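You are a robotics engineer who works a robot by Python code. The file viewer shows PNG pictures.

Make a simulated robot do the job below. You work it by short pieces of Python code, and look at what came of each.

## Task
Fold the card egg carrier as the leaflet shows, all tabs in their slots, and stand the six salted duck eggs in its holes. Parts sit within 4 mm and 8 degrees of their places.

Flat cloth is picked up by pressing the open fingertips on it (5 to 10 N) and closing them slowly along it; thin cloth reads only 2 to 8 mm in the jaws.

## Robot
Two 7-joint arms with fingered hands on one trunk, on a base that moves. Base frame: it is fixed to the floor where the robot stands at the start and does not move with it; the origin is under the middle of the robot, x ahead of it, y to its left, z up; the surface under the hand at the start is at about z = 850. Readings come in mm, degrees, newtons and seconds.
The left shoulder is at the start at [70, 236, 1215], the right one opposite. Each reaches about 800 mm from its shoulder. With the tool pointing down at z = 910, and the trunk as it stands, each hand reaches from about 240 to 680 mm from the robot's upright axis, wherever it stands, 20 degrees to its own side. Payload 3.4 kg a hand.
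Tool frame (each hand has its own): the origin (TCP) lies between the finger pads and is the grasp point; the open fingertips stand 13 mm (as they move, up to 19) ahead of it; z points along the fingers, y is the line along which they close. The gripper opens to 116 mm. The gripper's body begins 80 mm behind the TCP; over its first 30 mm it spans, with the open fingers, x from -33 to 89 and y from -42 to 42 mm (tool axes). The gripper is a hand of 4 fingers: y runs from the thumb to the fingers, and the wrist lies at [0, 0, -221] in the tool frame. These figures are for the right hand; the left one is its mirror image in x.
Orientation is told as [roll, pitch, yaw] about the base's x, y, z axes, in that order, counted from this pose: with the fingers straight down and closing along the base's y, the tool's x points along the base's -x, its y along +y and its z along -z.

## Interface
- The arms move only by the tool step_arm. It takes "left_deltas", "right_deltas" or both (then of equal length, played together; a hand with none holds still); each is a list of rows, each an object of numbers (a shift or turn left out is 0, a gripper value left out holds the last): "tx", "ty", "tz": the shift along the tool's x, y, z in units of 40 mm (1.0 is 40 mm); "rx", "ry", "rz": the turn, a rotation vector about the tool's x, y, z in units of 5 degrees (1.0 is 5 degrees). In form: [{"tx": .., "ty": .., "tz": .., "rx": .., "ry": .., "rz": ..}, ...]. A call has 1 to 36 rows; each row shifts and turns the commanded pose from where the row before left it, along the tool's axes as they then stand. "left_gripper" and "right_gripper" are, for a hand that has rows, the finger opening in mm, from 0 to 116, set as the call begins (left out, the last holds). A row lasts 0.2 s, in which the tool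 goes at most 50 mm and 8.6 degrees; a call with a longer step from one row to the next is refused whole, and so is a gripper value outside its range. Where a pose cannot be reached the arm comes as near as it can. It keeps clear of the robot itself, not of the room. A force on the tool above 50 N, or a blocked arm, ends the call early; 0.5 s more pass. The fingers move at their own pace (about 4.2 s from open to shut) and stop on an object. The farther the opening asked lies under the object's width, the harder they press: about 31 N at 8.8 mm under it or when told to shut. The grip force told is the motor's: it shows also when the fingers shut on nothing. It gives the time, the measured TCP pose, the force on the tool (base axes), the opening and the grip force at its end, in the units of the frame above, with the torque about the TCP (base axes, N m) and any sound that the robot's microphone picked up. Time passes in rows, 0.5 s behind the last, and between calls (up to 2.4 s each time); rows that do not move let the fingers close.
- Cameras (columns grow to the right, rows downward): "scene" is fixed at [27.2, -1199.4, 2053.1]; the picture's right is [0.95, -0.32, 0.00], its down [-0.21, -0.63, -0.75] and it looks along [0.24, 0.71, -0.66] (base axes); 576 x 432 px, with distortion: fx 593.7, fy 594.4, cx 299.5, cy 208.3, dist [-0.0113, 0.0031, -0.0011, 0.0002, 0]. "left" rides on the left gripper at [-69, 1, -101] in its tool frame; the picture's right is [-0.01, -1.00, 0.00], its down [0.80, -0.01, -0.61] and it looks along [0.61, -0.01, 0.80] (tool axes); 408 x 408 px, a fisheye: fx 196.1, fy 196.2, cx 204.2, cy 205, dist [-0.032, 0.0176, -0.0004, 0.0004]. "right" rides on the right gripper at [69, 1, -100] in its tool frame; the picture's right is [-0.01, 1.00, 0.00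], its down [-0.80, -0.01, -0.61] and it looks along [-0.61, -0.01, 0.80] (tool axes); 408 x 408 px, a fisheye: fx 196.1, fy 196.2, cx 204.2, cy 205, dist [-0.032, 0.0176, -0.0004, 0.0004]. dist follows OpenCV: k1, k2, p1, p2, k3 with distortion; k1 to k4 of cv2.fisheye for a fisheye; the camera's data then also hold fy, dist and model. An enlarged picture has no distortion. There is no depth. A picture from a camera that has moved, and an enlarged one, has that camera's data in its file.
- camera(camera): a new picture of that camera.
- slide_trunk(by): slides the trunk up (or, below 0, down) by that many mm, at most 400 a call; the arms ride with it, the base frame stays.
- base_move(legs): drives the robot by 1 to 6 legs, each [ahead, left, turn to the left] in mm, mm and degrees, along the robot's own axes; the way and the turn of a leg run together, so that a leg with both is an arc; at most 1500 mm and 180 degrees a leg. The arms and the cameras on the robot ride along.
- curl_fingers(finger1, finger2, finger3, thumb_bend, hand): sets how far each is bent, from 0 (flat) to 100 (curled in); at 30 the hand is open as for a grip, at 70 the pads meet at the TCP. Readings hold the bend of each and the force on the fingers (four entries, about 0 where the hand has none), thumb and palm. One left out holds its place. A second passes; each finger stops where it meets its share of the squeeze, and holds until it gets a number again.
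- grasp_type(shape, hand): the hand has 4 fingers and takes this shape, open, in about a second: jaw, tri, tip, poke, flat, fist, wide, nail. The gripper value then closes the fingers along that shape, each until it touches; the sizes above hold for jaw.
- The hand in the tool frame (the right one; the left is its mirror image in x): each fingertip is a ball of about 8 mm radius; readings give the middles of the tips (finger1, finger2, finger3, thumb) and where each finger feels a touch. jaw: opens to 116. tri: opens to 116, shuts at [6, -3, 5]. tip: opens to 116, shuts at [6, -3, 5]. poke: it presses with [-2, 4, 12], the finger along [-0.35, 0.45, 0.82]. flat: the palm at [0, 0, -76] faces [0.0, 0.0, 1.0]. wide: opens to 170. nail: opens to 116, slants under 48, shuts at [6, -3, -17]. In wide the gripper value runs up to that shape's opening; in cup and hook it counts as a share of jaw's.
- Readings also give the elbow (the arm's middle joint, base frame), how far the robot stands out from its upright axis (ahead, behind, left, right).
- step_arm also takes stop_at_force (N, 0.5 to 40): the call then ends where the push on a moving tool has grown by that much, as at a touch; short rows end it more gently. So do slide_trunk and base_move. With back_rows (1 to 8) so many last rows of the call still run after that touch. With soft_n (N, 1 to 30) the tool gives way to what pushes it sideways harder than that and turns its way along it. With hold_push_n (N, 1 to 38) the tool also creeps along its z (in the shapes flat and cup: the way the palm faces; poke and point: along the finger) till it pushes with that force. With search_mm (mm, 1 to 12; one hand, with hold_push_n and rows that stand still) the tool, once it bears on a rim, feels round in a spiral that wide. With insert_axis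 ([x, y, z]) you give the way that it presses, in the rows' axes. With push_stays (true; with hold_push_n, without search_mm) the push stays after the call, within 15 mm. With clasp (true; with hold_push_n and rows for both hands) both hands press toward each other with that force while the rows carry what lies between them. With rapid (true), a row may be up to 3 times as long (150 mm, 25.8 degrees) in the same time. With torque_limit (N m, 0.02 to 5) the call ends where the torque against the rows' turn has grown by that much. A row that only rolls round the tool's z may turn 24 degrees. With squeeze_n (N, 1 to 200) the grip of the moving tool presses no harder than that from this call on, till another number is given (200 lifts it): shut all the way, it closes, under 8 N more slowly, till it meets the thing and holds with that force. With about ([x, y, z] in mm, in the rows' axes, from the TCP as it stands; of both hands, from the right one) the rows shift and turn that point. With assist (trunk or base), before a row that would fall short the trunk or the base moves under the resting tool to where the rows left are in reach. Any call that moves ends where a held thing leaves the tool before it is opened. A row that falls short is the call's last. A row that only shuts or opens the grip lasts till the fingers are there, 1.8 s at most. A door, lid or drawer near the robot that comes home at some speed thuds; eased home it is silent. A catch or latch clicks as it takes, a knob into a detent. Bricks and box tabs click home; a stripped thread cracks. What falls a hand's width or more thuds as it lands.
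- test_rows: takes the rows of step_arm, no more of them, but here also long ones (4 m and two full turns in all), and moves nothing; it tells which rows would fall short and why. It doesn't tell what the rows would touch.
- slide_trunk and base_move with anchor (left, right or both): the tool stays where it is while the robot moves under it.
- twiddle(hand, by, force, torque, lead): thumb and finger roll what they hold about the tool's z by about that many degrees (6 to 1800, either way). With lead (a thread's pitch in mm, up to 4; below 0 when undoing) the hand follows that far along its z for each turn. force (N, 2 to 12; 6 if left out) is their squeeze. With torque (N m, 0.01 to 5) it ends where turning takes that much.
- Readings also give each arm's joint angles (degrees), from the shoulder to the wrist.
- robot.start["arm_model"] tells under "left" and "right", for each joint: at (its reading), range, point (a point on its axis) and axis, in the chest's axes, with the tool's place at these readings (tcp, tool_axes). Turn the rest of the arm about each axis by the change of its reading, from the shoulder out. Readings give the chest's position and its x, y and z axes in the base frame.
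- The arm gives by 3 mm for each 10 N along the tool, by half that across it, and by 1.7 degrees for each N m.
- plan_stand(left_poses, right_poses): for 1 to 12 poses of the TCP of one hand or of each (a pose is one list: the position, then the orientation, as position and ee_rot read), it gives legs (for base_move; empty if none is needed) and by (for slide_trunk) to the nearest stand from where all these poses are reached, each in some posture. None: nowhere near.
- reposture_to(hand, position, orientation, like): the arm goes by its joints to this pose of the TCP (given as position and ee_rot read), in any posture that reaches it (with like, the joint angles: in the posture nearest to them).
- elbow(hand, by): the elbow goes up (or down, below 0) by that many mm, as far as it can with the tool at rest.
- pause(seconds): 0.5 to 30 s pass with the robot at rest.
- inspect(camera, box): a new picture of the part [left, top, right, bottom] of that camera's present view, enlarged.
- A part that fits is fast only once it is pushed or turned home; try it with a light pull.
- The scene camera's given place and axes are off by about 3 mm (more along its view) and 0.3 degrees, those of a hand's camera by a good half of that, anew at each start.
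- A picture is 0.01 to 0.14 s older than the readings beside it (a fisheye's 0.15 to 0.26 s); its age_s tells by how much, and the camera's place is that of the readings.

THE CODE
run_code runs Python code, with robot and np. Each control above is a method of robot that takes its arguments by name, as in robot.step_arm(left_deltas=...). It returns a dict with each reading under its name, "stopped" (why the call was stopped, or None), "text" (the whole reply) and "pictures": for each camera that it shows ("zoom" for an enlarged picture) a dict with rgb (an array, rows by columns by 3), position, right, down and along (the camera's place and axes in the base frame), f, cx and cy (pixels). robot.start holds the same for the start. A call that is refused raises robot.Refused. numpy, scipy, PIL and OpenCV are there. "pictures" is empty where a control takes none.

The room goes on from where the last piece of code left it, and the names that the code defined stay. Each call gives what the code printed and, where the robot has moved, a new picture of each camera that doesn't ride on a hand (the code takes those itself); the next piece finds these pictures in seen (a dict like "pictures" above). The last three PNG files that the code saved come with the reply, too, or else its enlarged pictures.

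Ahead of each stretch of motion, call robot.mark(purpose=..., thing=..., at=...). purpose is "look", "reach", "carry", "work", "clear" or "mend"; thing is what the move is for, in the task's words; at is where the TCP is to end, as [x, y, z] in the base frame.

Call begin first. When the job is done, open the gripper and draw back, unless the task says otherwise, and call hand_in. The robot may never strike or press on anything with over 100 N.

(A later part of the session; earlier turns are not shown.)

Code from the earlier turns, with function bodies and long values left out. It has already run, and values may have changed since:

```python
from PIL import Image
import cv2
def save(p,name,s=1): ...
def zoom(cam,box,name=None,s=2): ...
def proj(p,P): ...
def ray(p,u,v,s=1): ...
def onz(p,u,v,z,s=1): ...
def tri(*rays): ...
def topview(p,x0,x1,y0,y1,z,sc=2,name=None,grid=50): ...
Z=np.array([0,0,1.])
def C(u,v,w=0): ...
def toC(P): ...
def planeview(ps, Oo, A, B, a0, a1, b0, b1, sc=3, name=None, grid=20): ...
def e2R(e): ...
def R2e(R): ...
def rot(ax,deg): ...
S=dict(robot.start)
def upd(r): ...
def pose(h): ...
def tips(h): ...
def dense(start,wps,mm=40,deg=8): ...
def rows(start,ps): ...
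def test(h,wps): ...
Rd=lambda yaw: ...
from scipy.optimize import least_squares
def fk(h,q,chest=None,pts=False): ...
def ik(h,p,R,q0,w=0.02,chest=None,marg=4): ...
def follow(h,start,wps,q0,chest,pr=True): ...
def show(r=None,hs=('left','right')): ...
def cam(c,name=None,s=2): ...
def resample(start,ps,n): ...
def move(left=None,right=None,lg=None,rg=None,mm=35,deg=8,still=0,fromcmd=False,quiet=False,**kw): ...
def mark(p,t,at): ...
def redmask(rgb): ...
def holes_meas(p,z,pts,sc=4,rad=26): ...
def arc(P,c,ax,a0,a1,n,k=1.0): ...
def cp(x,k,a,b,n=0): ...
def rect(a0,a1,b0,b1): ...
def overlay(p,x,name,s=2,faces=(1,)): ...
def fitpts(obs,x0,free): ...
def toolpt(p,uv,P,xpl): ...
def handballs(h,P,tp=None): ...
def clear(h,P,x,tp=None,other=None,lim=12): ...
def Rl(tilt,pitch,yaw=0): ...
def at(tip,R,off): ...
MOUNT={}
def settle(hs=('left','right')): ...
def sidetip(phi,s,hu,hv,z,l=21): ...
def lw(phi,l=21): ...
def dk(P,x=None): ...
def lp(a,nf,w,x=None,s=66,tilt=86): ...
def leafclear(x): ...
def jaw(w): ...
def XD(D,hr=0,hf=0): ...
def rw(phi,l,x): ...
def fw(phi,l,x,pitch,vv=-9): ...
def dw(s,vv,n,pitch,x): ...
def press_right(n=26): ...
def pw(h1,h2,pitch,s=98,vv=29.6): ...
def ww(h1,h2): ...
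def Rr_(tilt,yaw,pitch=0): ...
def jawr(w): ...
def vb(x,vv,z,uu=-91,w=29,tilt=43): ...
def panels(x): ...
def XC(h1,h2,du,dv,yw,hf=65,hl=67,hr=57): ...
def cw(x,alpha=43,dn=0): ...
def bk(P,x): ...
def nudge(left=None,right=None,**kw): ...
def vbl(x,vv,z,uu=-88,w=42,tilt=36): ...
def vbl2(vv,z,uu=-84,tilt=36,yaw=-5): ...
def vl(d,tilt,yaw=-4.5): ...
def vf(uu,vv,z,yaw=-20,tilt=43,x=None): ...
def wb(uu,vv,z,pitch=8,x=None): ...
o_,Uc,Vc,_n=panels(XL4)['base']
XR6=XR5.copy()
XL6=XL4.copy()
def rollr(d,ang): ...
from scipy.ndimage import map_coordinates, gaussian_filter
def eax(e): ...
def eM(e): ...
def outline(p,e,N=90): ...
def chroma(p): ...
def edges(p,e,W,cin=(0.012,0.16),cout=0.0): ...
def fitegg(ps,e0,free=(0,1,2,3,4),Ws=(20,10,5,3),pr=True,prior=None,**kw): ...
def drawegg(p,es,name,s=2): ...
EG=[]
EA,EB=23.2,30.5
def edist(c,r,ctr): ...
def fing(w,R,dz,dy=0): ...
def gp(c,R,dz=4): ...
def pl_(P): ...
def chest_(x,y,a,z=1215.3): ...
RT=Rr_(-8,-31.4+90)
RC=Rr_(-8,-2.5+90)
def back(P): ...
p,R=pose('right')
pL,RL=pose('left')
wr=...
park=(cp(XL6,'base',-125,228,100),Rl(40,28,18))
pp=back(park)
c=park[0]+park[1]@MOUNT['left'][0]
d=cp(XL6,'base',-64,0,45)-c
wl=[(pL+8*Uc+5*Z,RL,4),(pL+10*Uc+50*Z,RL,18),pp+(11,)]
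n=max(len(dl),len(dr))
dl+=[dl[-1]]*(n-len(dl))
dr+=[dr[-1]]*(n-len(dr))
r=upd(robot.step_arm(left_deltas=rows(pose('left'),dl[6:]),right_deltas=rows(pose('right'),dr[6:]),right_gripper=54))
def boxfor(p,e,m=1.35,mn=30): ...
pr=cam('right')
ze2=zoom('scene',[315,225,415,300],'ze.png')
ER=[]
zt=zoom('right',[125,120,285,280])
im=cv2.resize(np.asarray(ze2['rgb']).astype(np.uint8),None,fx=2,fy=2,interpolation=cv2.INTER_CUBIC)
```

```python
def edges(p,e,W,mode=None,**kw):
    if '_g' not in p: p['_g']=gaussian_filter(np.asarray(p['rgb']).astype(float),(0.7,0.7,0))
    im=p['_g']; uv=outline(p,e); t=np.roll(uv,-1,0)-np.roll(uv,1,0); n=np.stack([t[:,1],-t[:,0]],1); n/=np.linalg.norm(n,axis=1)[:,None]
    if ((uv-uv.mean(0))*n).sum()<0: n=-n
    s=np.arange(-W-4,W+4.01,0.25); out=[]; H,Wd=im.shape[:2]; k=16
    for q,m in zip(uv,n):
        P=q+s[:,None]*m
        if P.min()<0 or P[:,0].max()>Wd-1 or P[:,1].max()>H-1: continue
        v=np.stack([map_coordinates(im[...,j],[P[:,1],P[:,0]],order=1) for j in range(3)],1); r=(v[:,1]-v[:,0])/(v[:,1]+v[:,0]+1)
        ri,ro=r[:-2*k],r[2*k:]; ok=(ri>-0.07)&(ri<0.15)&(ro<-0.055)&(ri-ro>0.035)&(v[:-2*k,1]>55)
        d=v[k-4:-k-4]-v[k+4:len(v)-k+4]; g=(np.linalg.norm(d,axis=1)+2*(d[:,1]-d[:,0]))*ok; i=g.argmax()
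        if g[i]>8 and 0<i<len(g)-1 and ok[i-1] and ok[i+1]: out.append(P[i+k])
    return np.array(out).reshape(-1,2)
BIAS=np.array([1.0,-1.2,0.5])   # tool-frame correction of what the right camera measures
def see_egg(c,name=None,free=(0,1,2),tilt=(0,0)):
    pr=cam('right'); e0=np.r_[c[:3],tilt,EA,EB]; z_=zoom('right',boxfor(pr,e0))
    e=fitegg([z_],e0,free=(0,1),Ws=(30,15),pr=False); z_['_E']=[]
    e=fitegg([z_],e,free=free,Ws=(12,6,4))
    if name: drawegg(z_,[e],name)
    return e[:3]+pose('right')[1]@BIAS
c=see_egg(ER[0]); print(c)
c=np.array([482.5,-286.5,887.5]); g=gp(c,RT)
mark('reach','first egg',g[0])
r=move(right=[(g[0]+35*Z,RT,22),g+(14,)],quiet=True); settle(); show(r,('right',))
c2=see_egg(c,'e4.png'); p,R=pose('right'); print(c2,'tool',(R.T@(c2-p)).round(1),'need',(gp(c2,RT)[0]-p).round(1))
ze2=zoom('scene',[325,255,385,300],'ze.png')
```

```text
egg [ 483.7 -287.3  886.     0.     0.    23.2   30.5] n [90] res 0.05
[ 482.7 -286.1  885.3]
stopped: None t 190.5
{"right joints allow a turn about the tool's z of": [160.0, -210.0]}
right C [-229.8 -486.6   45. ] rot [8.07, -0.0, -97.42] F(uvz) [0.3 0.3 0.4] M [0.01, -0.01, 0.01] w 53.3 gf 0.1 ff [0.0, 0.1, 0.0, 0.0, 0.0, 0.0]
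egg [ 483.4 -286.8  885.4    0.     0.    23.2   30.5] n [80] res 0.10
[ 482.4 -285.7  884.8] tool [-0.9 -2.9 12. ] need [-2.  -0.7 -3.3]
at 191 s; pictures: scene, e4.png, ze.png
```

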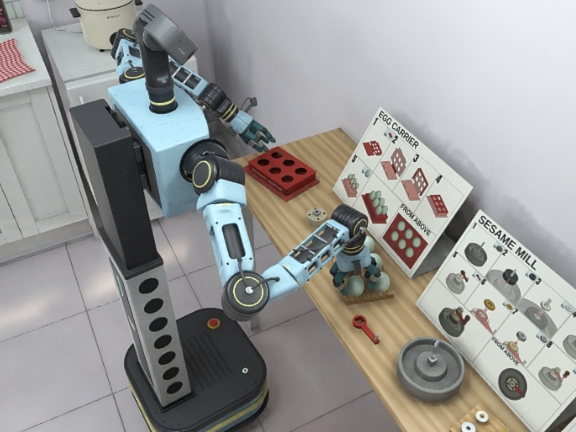

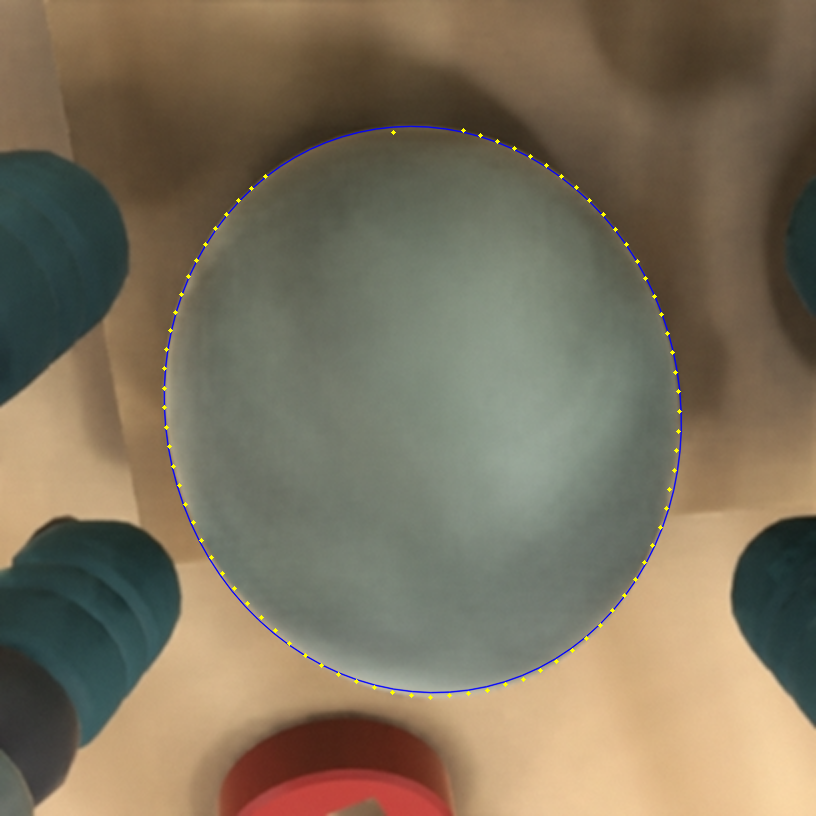

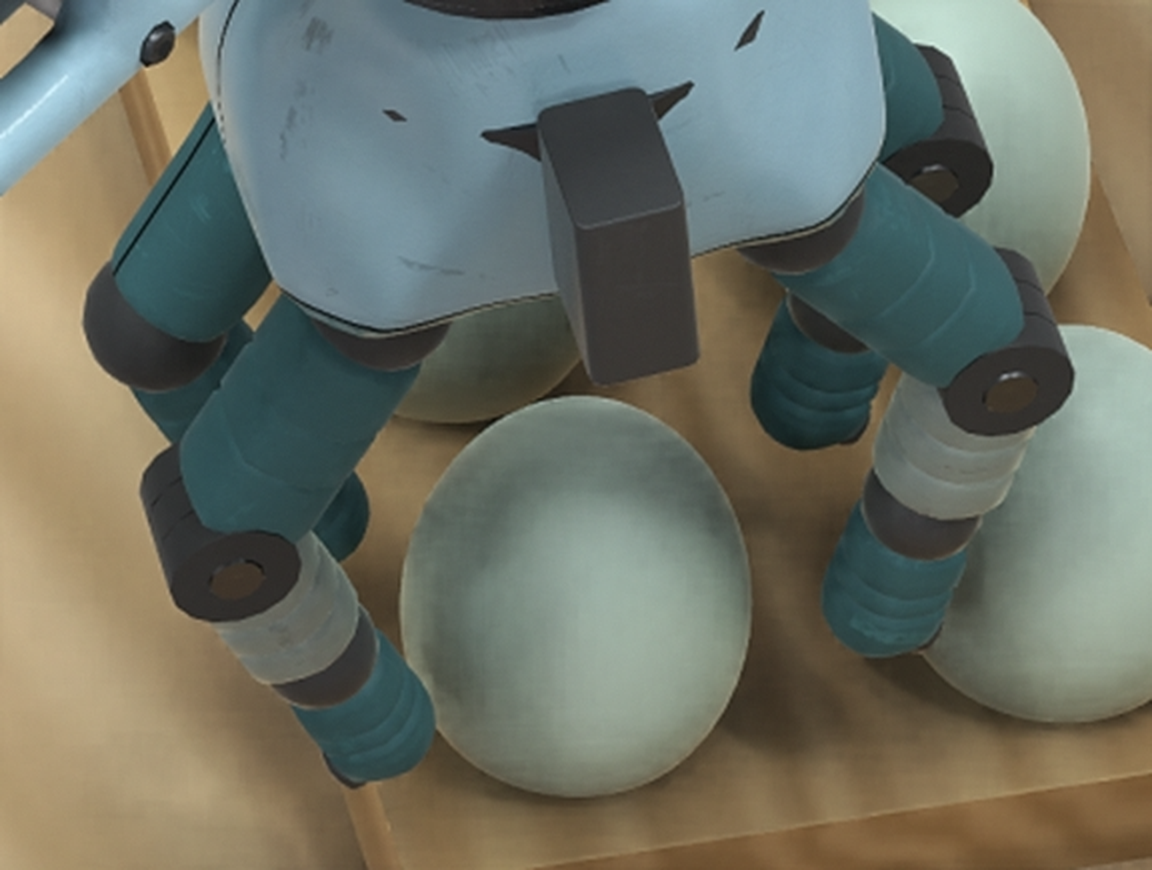

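```python
p,R=pose('right'); g=(p+np.array([-2.3,-0.7,-3.8]),RT)
r=move(right=[g],rg=0,squeeze_n=8,still=6,quiet=True); settle(); show(r,('right',)); print(S['right_fingertips'])
def two(c,names=('e4.png','e5.png'),tilt=(0,0),left=False):
    pr=cam('right'); e0=np.r_[c[:3],tilt,EA,EB]; out=[]
    ps=[zoom('right',boxfor(pr,e0)),zoom('scene',boxfor(cam('scene'),e0,mn=20))]
    if left: ps.append(zoom('left',boxfor(cam('left'),e0,mn=28)))
    es=[fitegg([z_],e0,free=(0,1) if z_['along'][2]<-0.55 else (0,2),Ws=(30,15,8),pr=False) for z_ in ps]
    t=np.array(tilt,float)
    for W in (10,6,4):
        RS=[]
        for z_,e in zip(ps,es):
            pts=edges(z_,e,W); z_['_E']=[pts]; RS.append(np.array([np.r_[ray(z_,u,v,1)] for u,v in pts]))
        def f(y):
            o_=[]
            for j,(e,rs) in enumerate(zip(es,RS)):
                e[3:5]=y[:2]; e[:3]=y[2+3*j:5+3*j]; M=eM(e); o=(rs[:,:3]-e[:3])@M; d=rs[:,3:]@M; d/=np.linalg.norm(d,axis=1)[:,None]
                o_.append((np.linalg.norm(np.cross(o,d),axis=1)-1)*EA); o_.append(0.03*(e[:3]-c[:3]))
            return np.concatenate(o_)
        s=least_squares(f,np.r_[t,np.concatenate([e[:3] for e in es])],loss='soft_l1',f_scale=0.25); f(s.x); t=s.x[:2]
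    print('tilt',t.round(1),[e[:3].round(1) for e in es],[len(r_) for r_ in RS],'res %.2f'%np.median(abs(s.fun)))
    for z_,e,n in zip(ps,es,names): drawegg(z_,[e],n)
    return es
es=two(c2); p,R=pose('right'); print('tool',(R.T@(es[0][:3]-p)+BIAS).round(1))
```

```text
stopped: None t 192.1
{'left_mean force': [-0.06, 0.16, 0.02], 'right_mean force': [-0.31, -0.04, -0.09], 'right_touch': [[15.9, 16.9, 5.0], [-14.3, 18.6, 6.0], [-14.6, -17.9, 3.1], [15.0, -16.2, 4.0]], "right joints allow a turn about the tool's z of": [160.0, -210.0]}
right C [-232.4 -485.6   39.7] rot [8.05, -0.09, -97.45] F(uvz) [-0.8 -0.2 -0.7] M [0.01, -0.01, -0.02] w 27.5 gf 7.9 ff [5.0, 5.0, 5.3, 0.1, 5.6, 0.1]
[[18.8, 20.9, 4.8], [-19.3, 22.7, 3.5], [-18.3, -21.3, 3.5], [18.4, -20.1, 3.7]]
tilt [ 0.7 -2.3] [array([ 483.3, -287.5,  884.5]), array([ 478.4, -293.6,  900.4])] [45, 38] res 0.15
tool [-1.1  0.4  8. ]
at 192 s; pictures: scene, e4.png, e5.png
```

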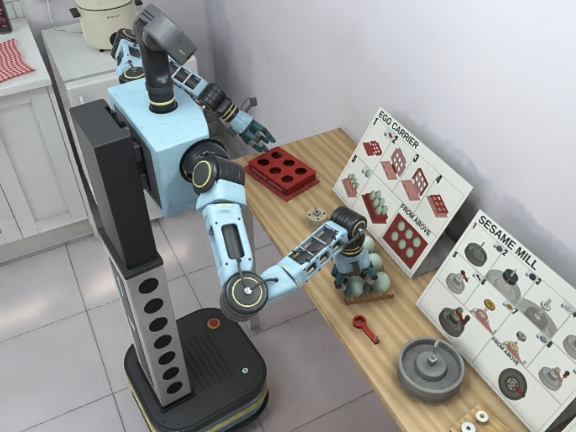

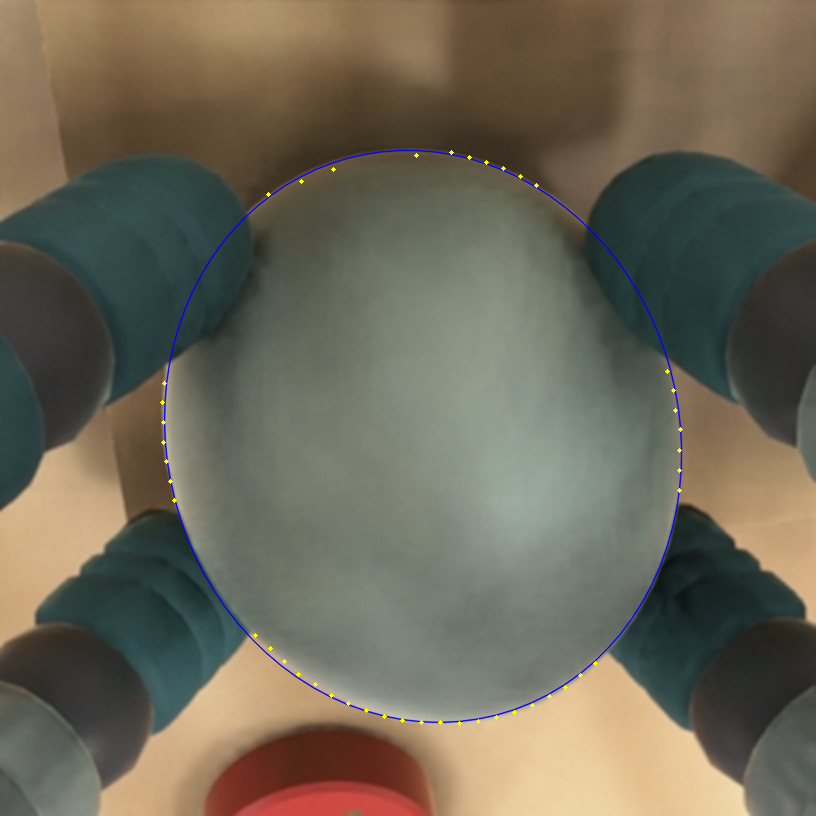

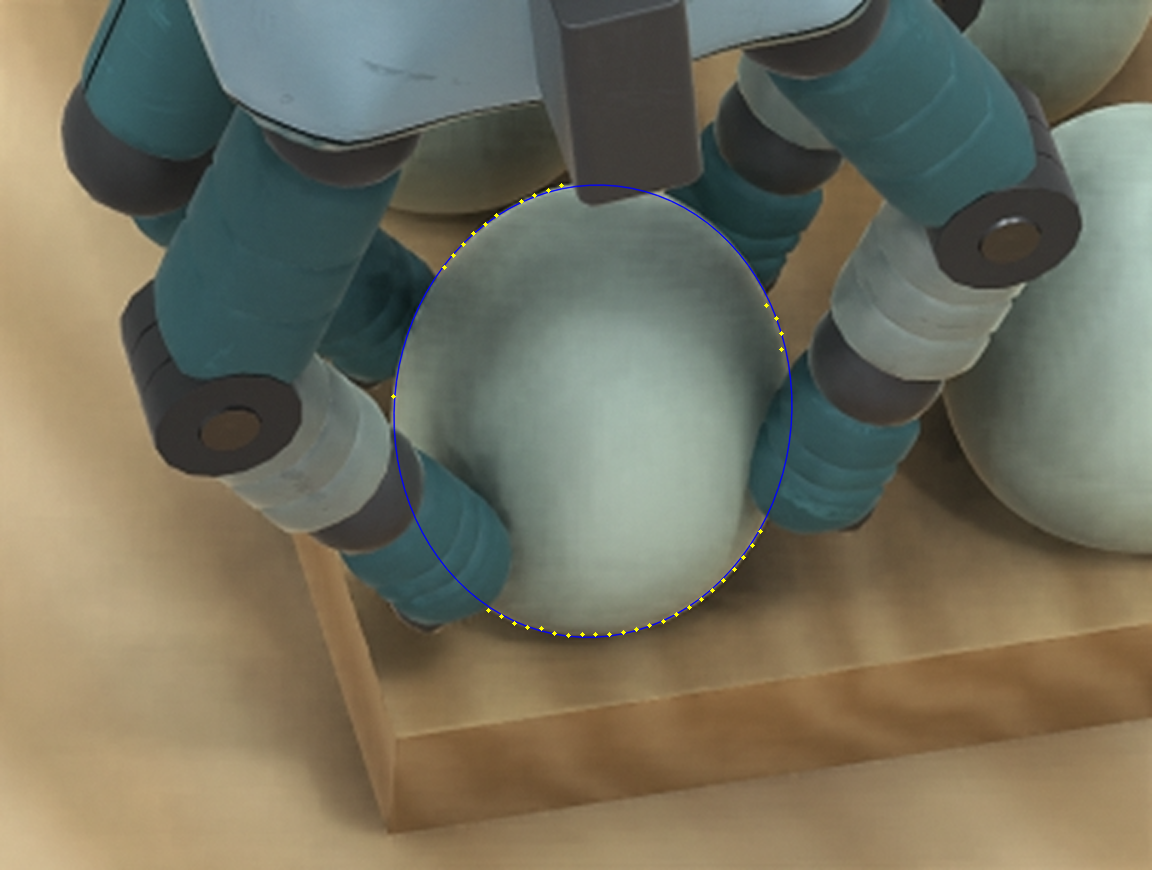

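```python
BIAS=np.array([2.0,-1.4,0.5])
p,R=pose('right')
mark('carry','first egg',cp(XR6,'base',-35,58,56))
r=move(right=[(p+20*Z,RT,12),(p+80*Z,RT,30)],quiet=True); show(r,('right',))
if not r['stopped']:
    r=upd(robot.base_move(legs=[[0,90,13]])); show(r); settle()
print({k:S[k] for k in S if 'chest' in k or 'joint a' in k or 'elbow' in k}); print(pose('right')[0],pose('left')[0])
pl=cam('left'); XL6[5]=90; overlay(pl,XL6,'ol.png'); pr=cam('right','r.png'); zc=zoom('scene',[240,140,330,208],'zc.png')
```

```text
stopped: None t 193.6
{'right_touch': [[14.8, 16.7, 5.3], [-14.4, 17.1, 4.7], [-14.8, -16.8, 4.1], [14.9, -16.6, 3.4]], "right joints allow a turn about the tool's z of": [140.0, -210.0]}
right C [-232.7 -489.2  119.9] rot [8.1, 0.1, -97.5] F(uvz) [ 0.1 -0.   0.4] M [0.02, -0.01, -0.01] w 27.0 gf 8.1 ff [6.4, 6.0, 6.2, 0.0, 6.0, 0.1]
stopped: None t 195.2
{'right_touch': [[14.5, 16.7, 4.3], [-14.6, 17.7, 4.3], [-15.3, -17.6, 4.5], [14.9, -16.0, 3.3]]}
left C [-82.  255.5 100.1] rot [-39.7, -28.0, 42.7] F(uvz) [-0.7  0.1  0.1] M [0.03, -0.03, -0.02] w 42.6 gf 0.0 ff [0.0, 0.0, 0.0, 0.0, 0.0, 0.0]
right C [-128.  -333.8  120.1] rot [7.8, -0.3, -84.9] F(uvz) [-0.7 -0.5 -0.7] M [-0.01, -0.04, 0.02] w 27.3 gf 8.4 ff [6.9, 6.9, 7.5, 0.0, 7.8, 0.0]
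{'left_joint angles': [94.1, 81.0, -121.9, 141.1, -139.9, 29.6, -2.6], 'left_elbow': [-83.2, 646.8, 1204.1], 'right_joint angles': [-35.5, 57.8, 44.9, 129.4, 67.1, -103.3, 35.9], 'right_elbow': [253.7, -280.6, 1101.1], 'chest position': [23.9, 139.5, 1214.6], 'chest axes': [[0.8883, 0.4592, -0.0013], [-0.4592, 0.8883, -0.0011], [0.0007, 0.0015, 1.0]]}
[ 514.4 -101.7  970.2] [315.1 452.7 950.7]
at 195 s; pictures: scene, ol.png, r.png, zc.png
```

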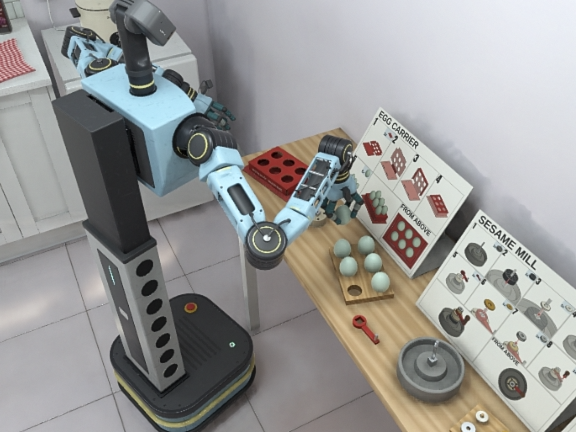

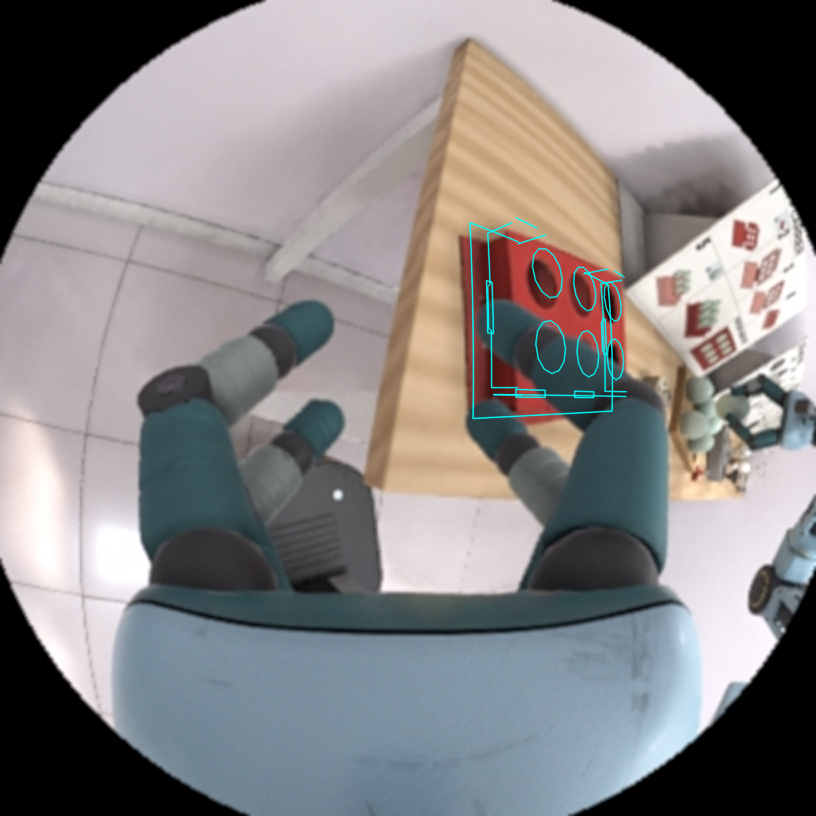

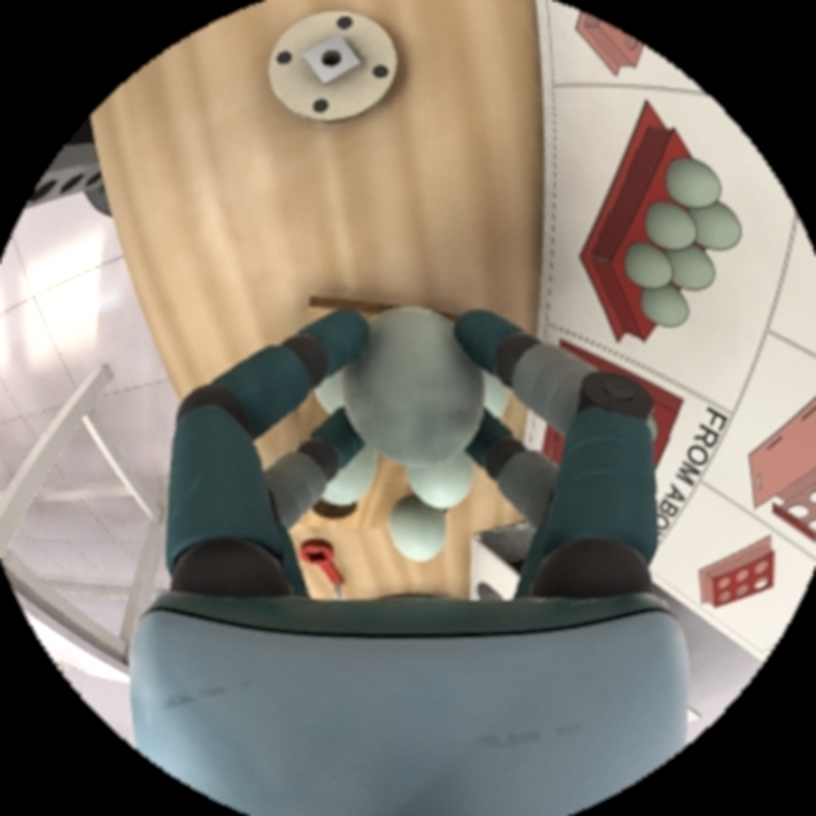

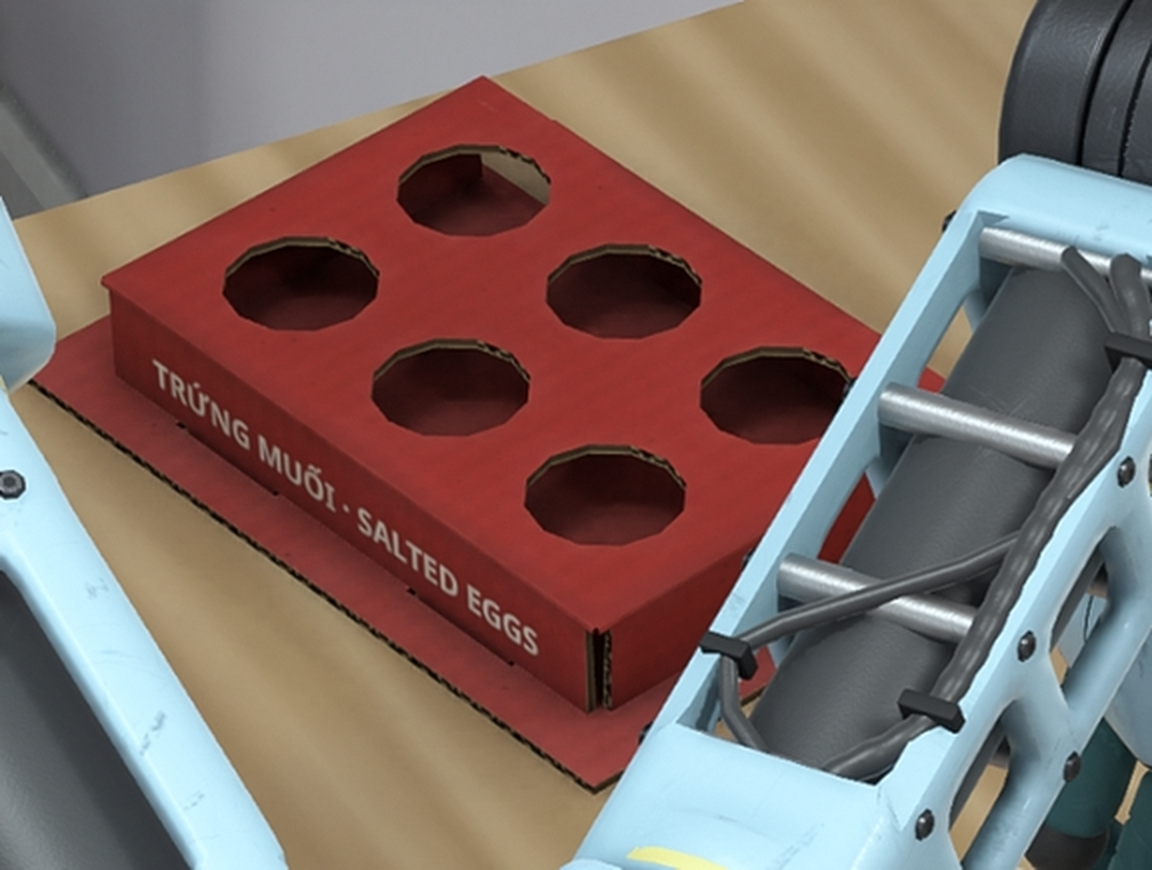

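```python
zl=zoom('left',[215,105,325,215],'zl.png'); za=zoom('left',[215,110,283,178],'za.png')
h=cp(XR6,'base',-35,58,47.5)+[-8,5,0]
test('right',[gp(h,RC,70),gp(h,RC),gp(h,RC,70),gp(EG[2],RT,70),gp(EG[2],RT,-4),gp(EG[5],RT,70),gp(h-58*Uc,RC,70),gp(h-58*Uc,RC)])
```

```text
right every row is in reach
right fingertips at the last pose, as now bent (base frame): [[414.0, 330.0, 908.0], [429.0, 295.0, 908.0], [389.0, 279.0, 901.0], [377.0, 315.0, 902.0]]
at 195 s; pictures: scene, zl.png, za.png
```

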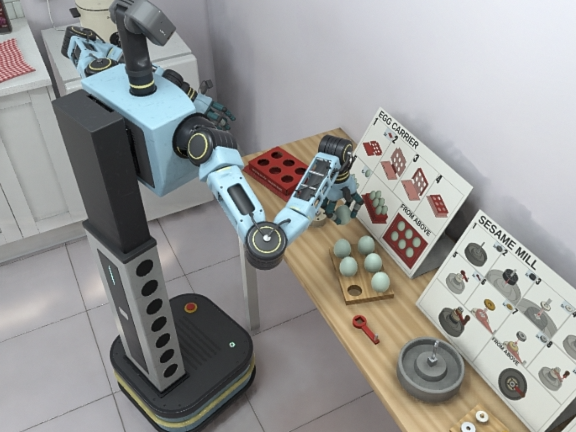

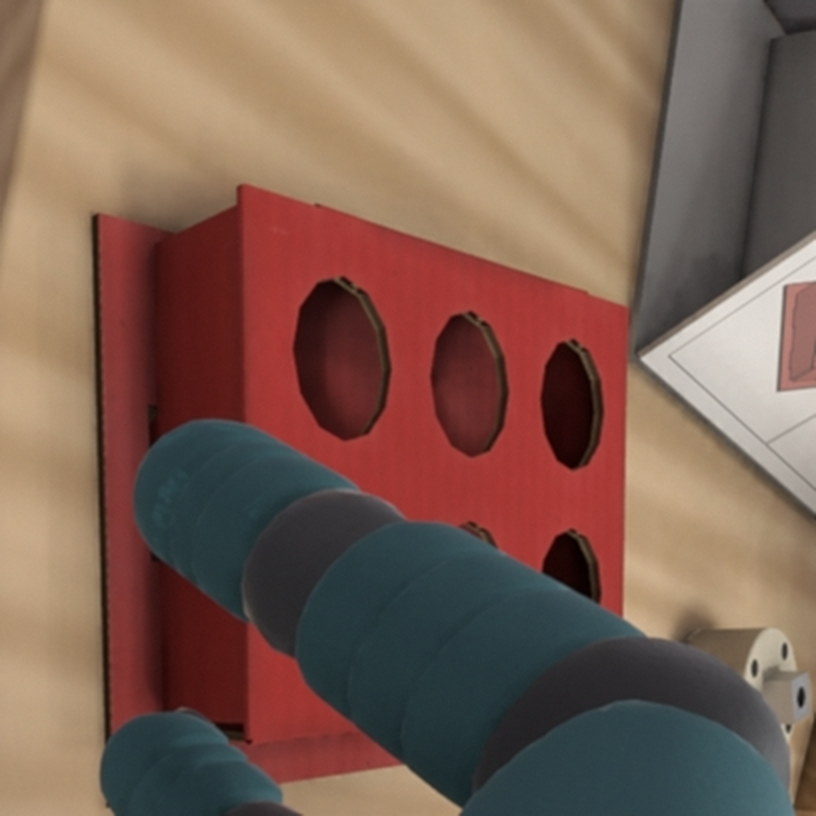

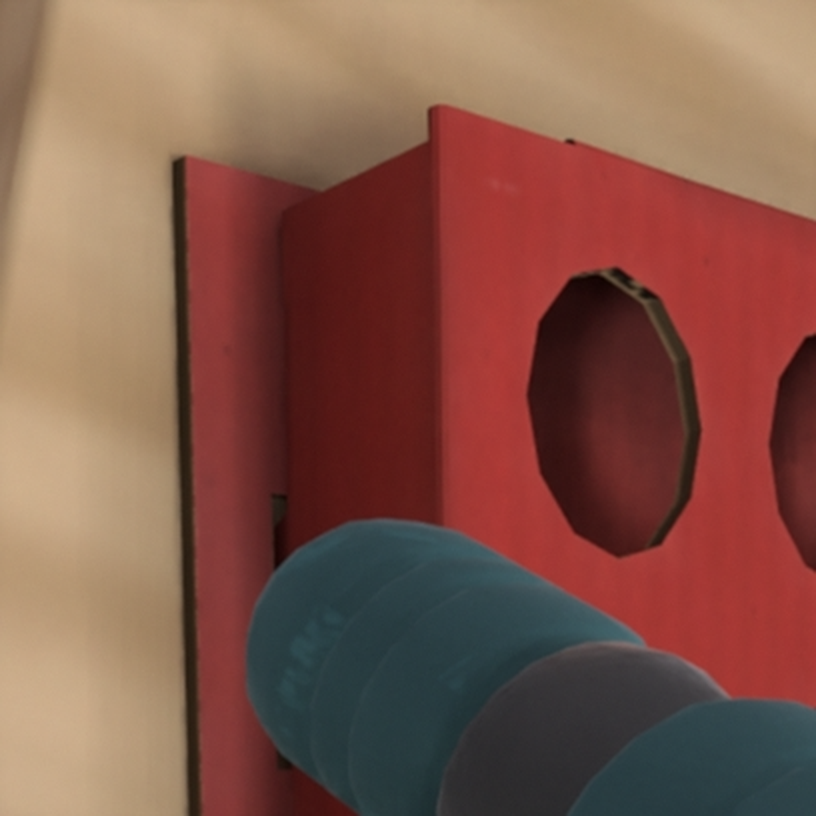

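```python
obs=[(za,(185,156),('base',0,111.7,1.4)),(za,(439,105),('deck',0,93.7,-1.4)),(za,(270,494),('base',-44,96.7,1.4)),(zl,(629,307),('deck',0,-93.7,-1.4)),(zl,(251,743),('deck',128,93.7,-1.4)),(za,(283,210),('left',28.5,-60.3,-1.4))]
XL7=fitpts(obs,XL6,[0,1,2,3,4,6,8])
XR7=XL7.copy(); XR7[0]-=4; XR7[8]=-1.5
RC=Rr_(-8,XR7[2]+90)
h=cp(XR7,'base',-35,58,46); g=gp(h,RC,72)
mark('carry','first egg',gp(h,RC)[0])
r=move(right=[g],mm=40,quiet=True); settle(); show(r,('right',)); print(S['right_joint angles'],S['right_elbow'],pose('right')[0]-g[0])
pr=cam('right'); overlay(pr,XR7,'or.png'); zr=zoom('right',[90,50,290,250],'zr.png')
```

```text
fit [28.1 27.7  0.5 90.8 89.7 90.  95.1 90.   0.9  0. ] res [0.3 0.7 0.2 0.2 0.  0. ]
stopped: None t 198.4
{'right_touch': [[14.9, 16.7, 6.4], [-14.8, 17.9, 3.9], [-15.4, -18.5, 4.9], [15.0, -16.3, 5.1]], "right joints allow a turn about the tool's z of": [100.0, -250.0]}
right C [-13.5  82.1 124.5] rot [7.85, -0.38, -65.4] F(uvz) [ 0.1 -0.6 -1.3] M [-0.02, 0.02, -0.01] w 27.0 gf 7.8 ff [6.6, 6.2, 6.9, 0.0, 6.1, 0.1]
[66.1, 19.2, -66.5, 99.6, 61.3, -105.7, 73.0] [442.6, 16.1, 1116.7] [-0.  -3.6  3.5]
at 198 s; pictures: scene, or.png, zr.png
```

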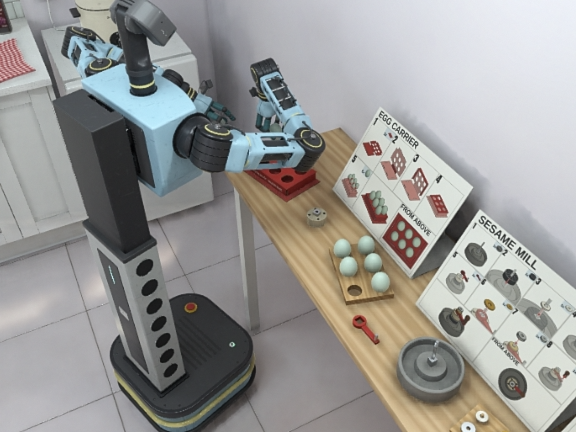

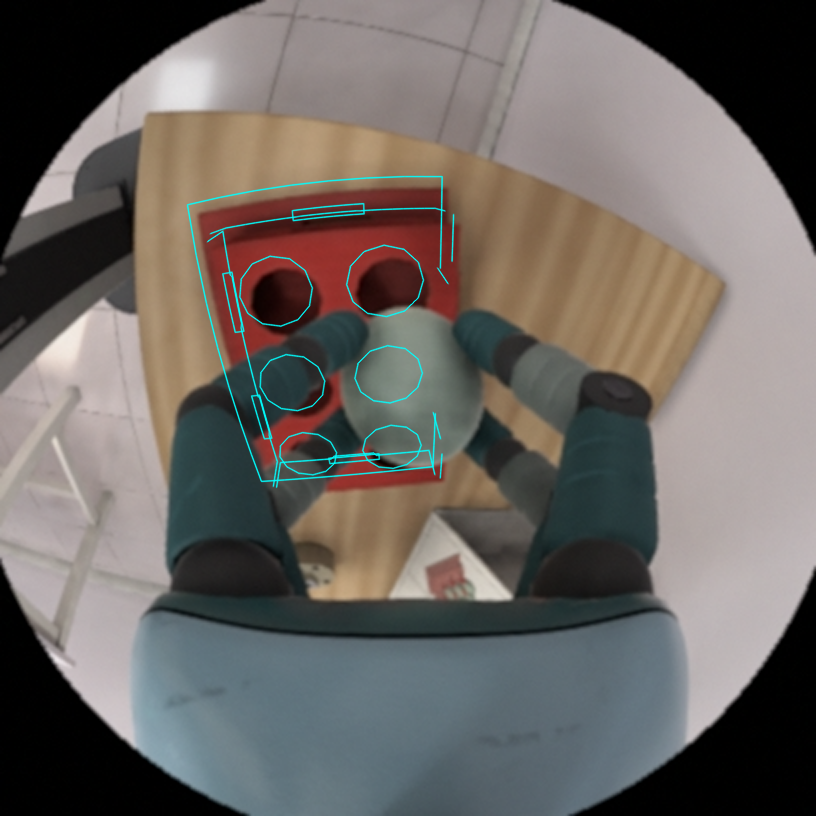

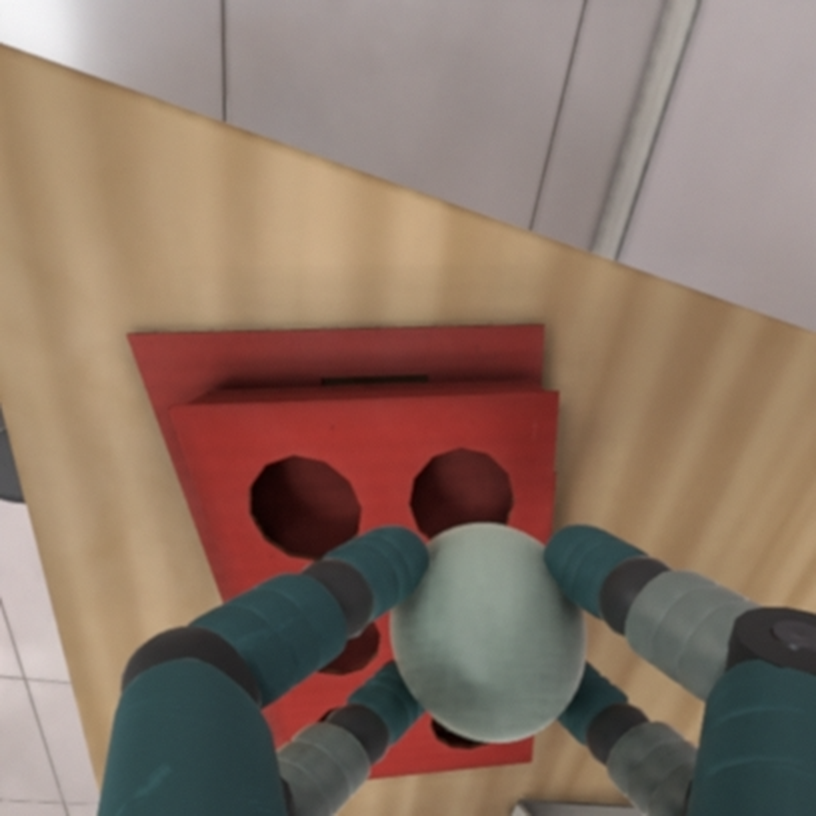

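```python
obs=[(zr,(128,334),('base',-146,111.7,1.4)),(zr,(544,324),('base',0,111.7,1.4)),(zr,(560,392),('deck',0,95.1,-1.4)),(zr,(531,762),('deck',0,-93.7,-1.4)),(zr,(321,378),('base',-84,96.7,1.4)),(zr,(428,376),('base',-44,96.7,1.4)),(zr,(463,448),('deck',35,78,-1.4)),(zr,(296,455),('deck',93,78,-1.4)),(zr,(249,509),('deck',113,58,-1.4)),(zr,(514,497),('deck',15,58,-1.4))]
XR8=fitpts(obs,XR7,[0,1,2,8]); overlay(zr,XR8,'or.png')
p,R=pose('right'); ce=p+R@np.array([0,0,8.5])
def see2(c,cams=('right','left'),tilt=(0,0),names=None,Ws=(40,20,10)):
    e0=np.r_[c[:3],tilt,EA,EB]; ps=[];es=[]
    for k in cams:
        e=e0.copy(); e[:3]+=OFF[k]; z_=zoom(k,boxfor(cam(k),e,mn={'scene':26,'left':34,'right':34}[k])); ps.append(z_)
        d=e[:3]-z_['position']; fr=[i for i in range(3) if i!=np.abs(d).argmax()]
        es.append(fitegg([z_],e,free=fr,Ws=Ws,pr=False))
    t=np.array(tilt,float); c0=[e[:3].copy() for e in es]
    for W in (10,6,4):
        RS=[]
        for z_,e in zip(ps,es):
            pts=edges(z_,e,W); z_['_E']=[pts]; RS.append(np.array([np.r_[ray(z_,u,v,1)] for u,v in pts]).reshape(-1,6))
        def f(y):
            o_=[]
            for j,(e,rs) in enumerate(zip(es,RS)):
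                e[3:5]=y[:2]; e[:3]=y[2+3*j:5+3*j]; M=eM(e); o=(rs[:,:3]-e[:3])@M; d=rs[:,3:]@M; d/=np.linalg.norm(d,axis=1)[:,None]
                o_.append((np.linalg.norm(np.cross(o,d),axis=1)-1)*EA); o_.append(0.03*(e[:3]-c0[j]))
            return np.concatenate(o_)
        s=least_squares(f,np.r_[t,np.concatenate([e[:3] for e in es])],loss='soft_l1',f_scale=0.25); f(s.x); t=s.x[:2]
    print('tilt',t.round(1),[e[:3].round(1) for e in es],[len(r_) for r_ in RS],'res %.2f'%np.median(abs(s.fun)))
    if names:
        for z_,e,n in zip(ps,es,names): drawegg(z_,[e],n)
    return es
OFF={'right':-R@BIAS,'left':cp(XL7,'base',-35,58,30)-cp(XR8,'base',-35,58,30),'scene':np.zeros(3)}; print(OFF)
es=see2(ce,('right',),names=('e4.png',)); print('tool',(R.T@(es[0][:3]-p)+BIAS).round(1))
pl=cam('left'); drawegg(pl,[np.r_[ce+OFF['left'],0,0,EA,EB]],'l.png');
```

```text
fit [28.8 19.8  0.3 90.8 89.7 90.  95.1 90.  -4.3  0. ] res [0.2 0.6 0.3 0.1 0.2 0.6 1.  0.6 1.2 0.7]
{'right': array([ 2. , -1.3,  0.7]), 'left': array([-4. ,  6.7,  5.2]), 'scene': array([0., 0., 0.])}
tilt [ 4.1 -2.3] [array([453.8, 321.8, 969.6])] [53] res 0.06
tool [-0.2  0.7  7.8]
at 198 s; pictures: or.png, e4.png, l.png
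```

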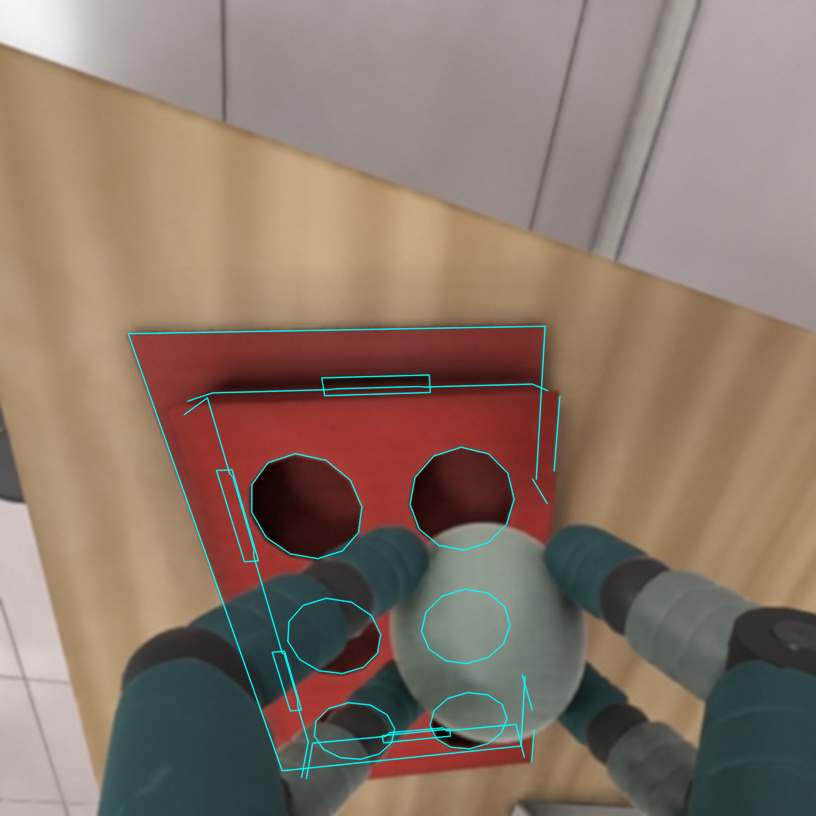

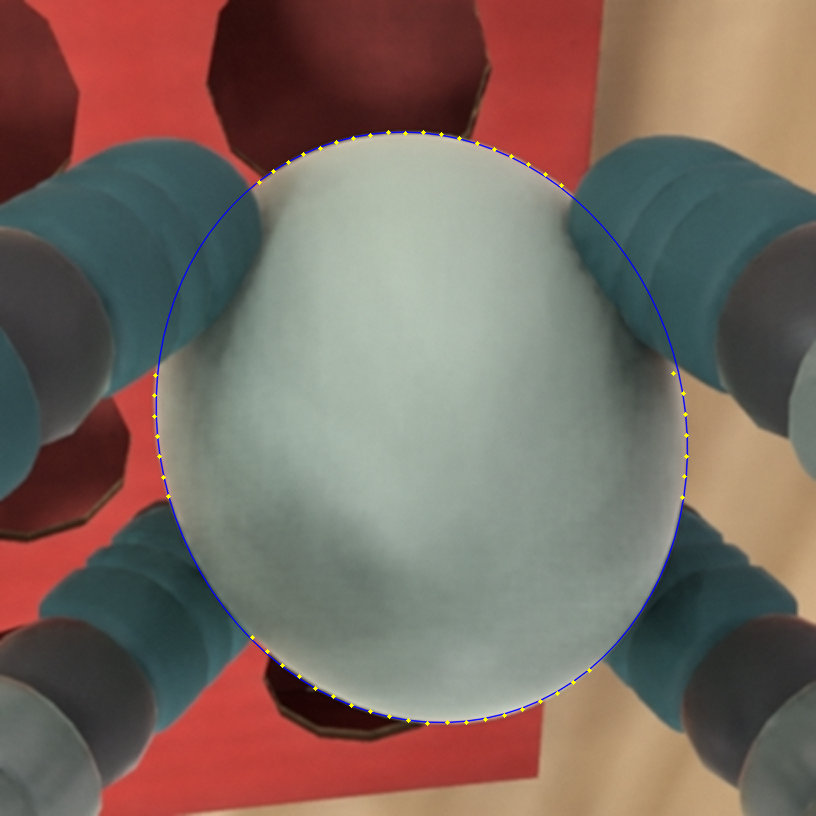

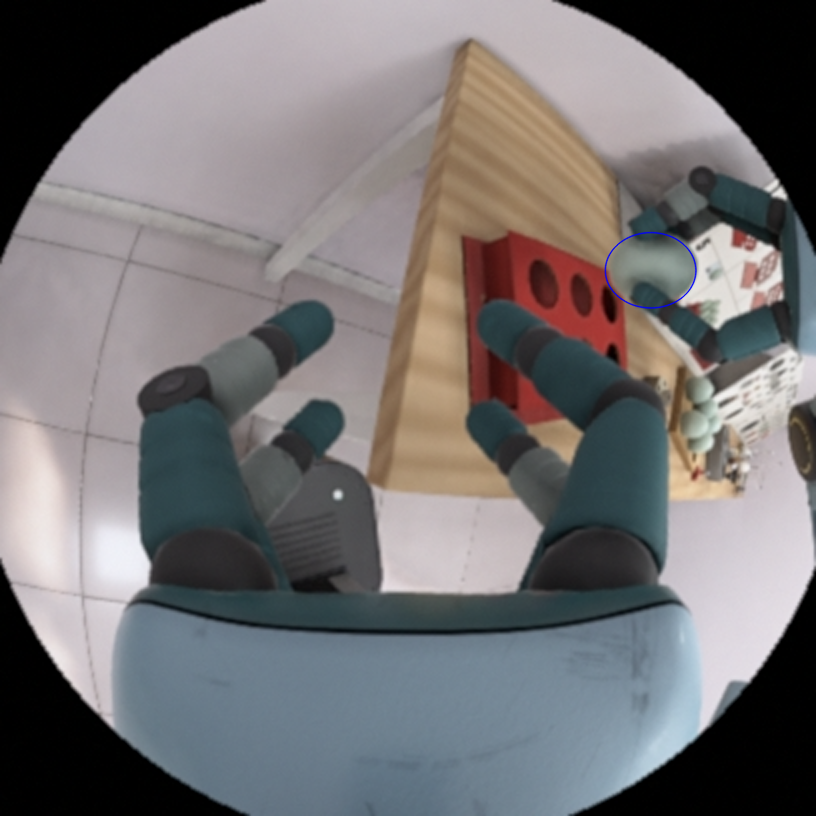

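```python
o_,Uc,Vc,_n=panels(XR8)['base']
h=cp(XR8,'base',-35,58,47.9); d=h-es[0][:3]; print(d)
p,R=pose('right')
r=move(right=[(p+d+30*Z,RC,25),(p+d+9*Z,RC,12)],quiet=True); settle(); show(r,('right',))
p,R=pose('right'); ce=p+R@np.array([0,0.5,8])
es=see2(ce,('right','left'),names=('e4.png','e5.png')); print('tool',(R.T@(es[0][:3]-p)+BIAS).round(1)); print(bk(es[0][:3],XR8),bk(es[1][:3],XL7))
see2(ce,('left',));see2(ce,('right',))
zr=zoom('right',[90,50,290,250]); overlay(zr,XR8,'or.png')
```

```text
[  4.5  -0.4 -74.4]
stopped: None t 200.3
{'right_touch': [[15.1, 17.0, 4.9], [-15.0, 17.9, 3.6], [-15.3, -17.7, 5.0], [14.9, -16.2, 5.0]], "right joints allow a turn about the tool's z of": [130.0, -250.0]}
right C [-9.9 79.1 55.7] rot [8.27, 0.23, -65.55] F(uvz) [-0.7 -0.  -0.9] M [0.0, -0.02, -0.02] w 26.9 gf 8.2 ff [6.5, 6.1, 6.9, 0.1, 6.2, 0.0]
tilt [ 4. -3.] [array([458.2, 320.6, 900.9]), array([456.6, 328.2, 904.8])] [50, 31] res 0.07
tool [-0.2  0.7  7.7]
[-35.4  57.3  53.6] [-32.8  57.2  52.2]
tilt [-5.9  0.3] [array([459.5, 326.1, 904. ])] [37] res 0.13
tilt [ 4.4 -3. ] [array([458.2, 320.6, 900.9])] [50] res 0.08
at 200 s; pictures: scene, e4.png, e5.png, or.png
```

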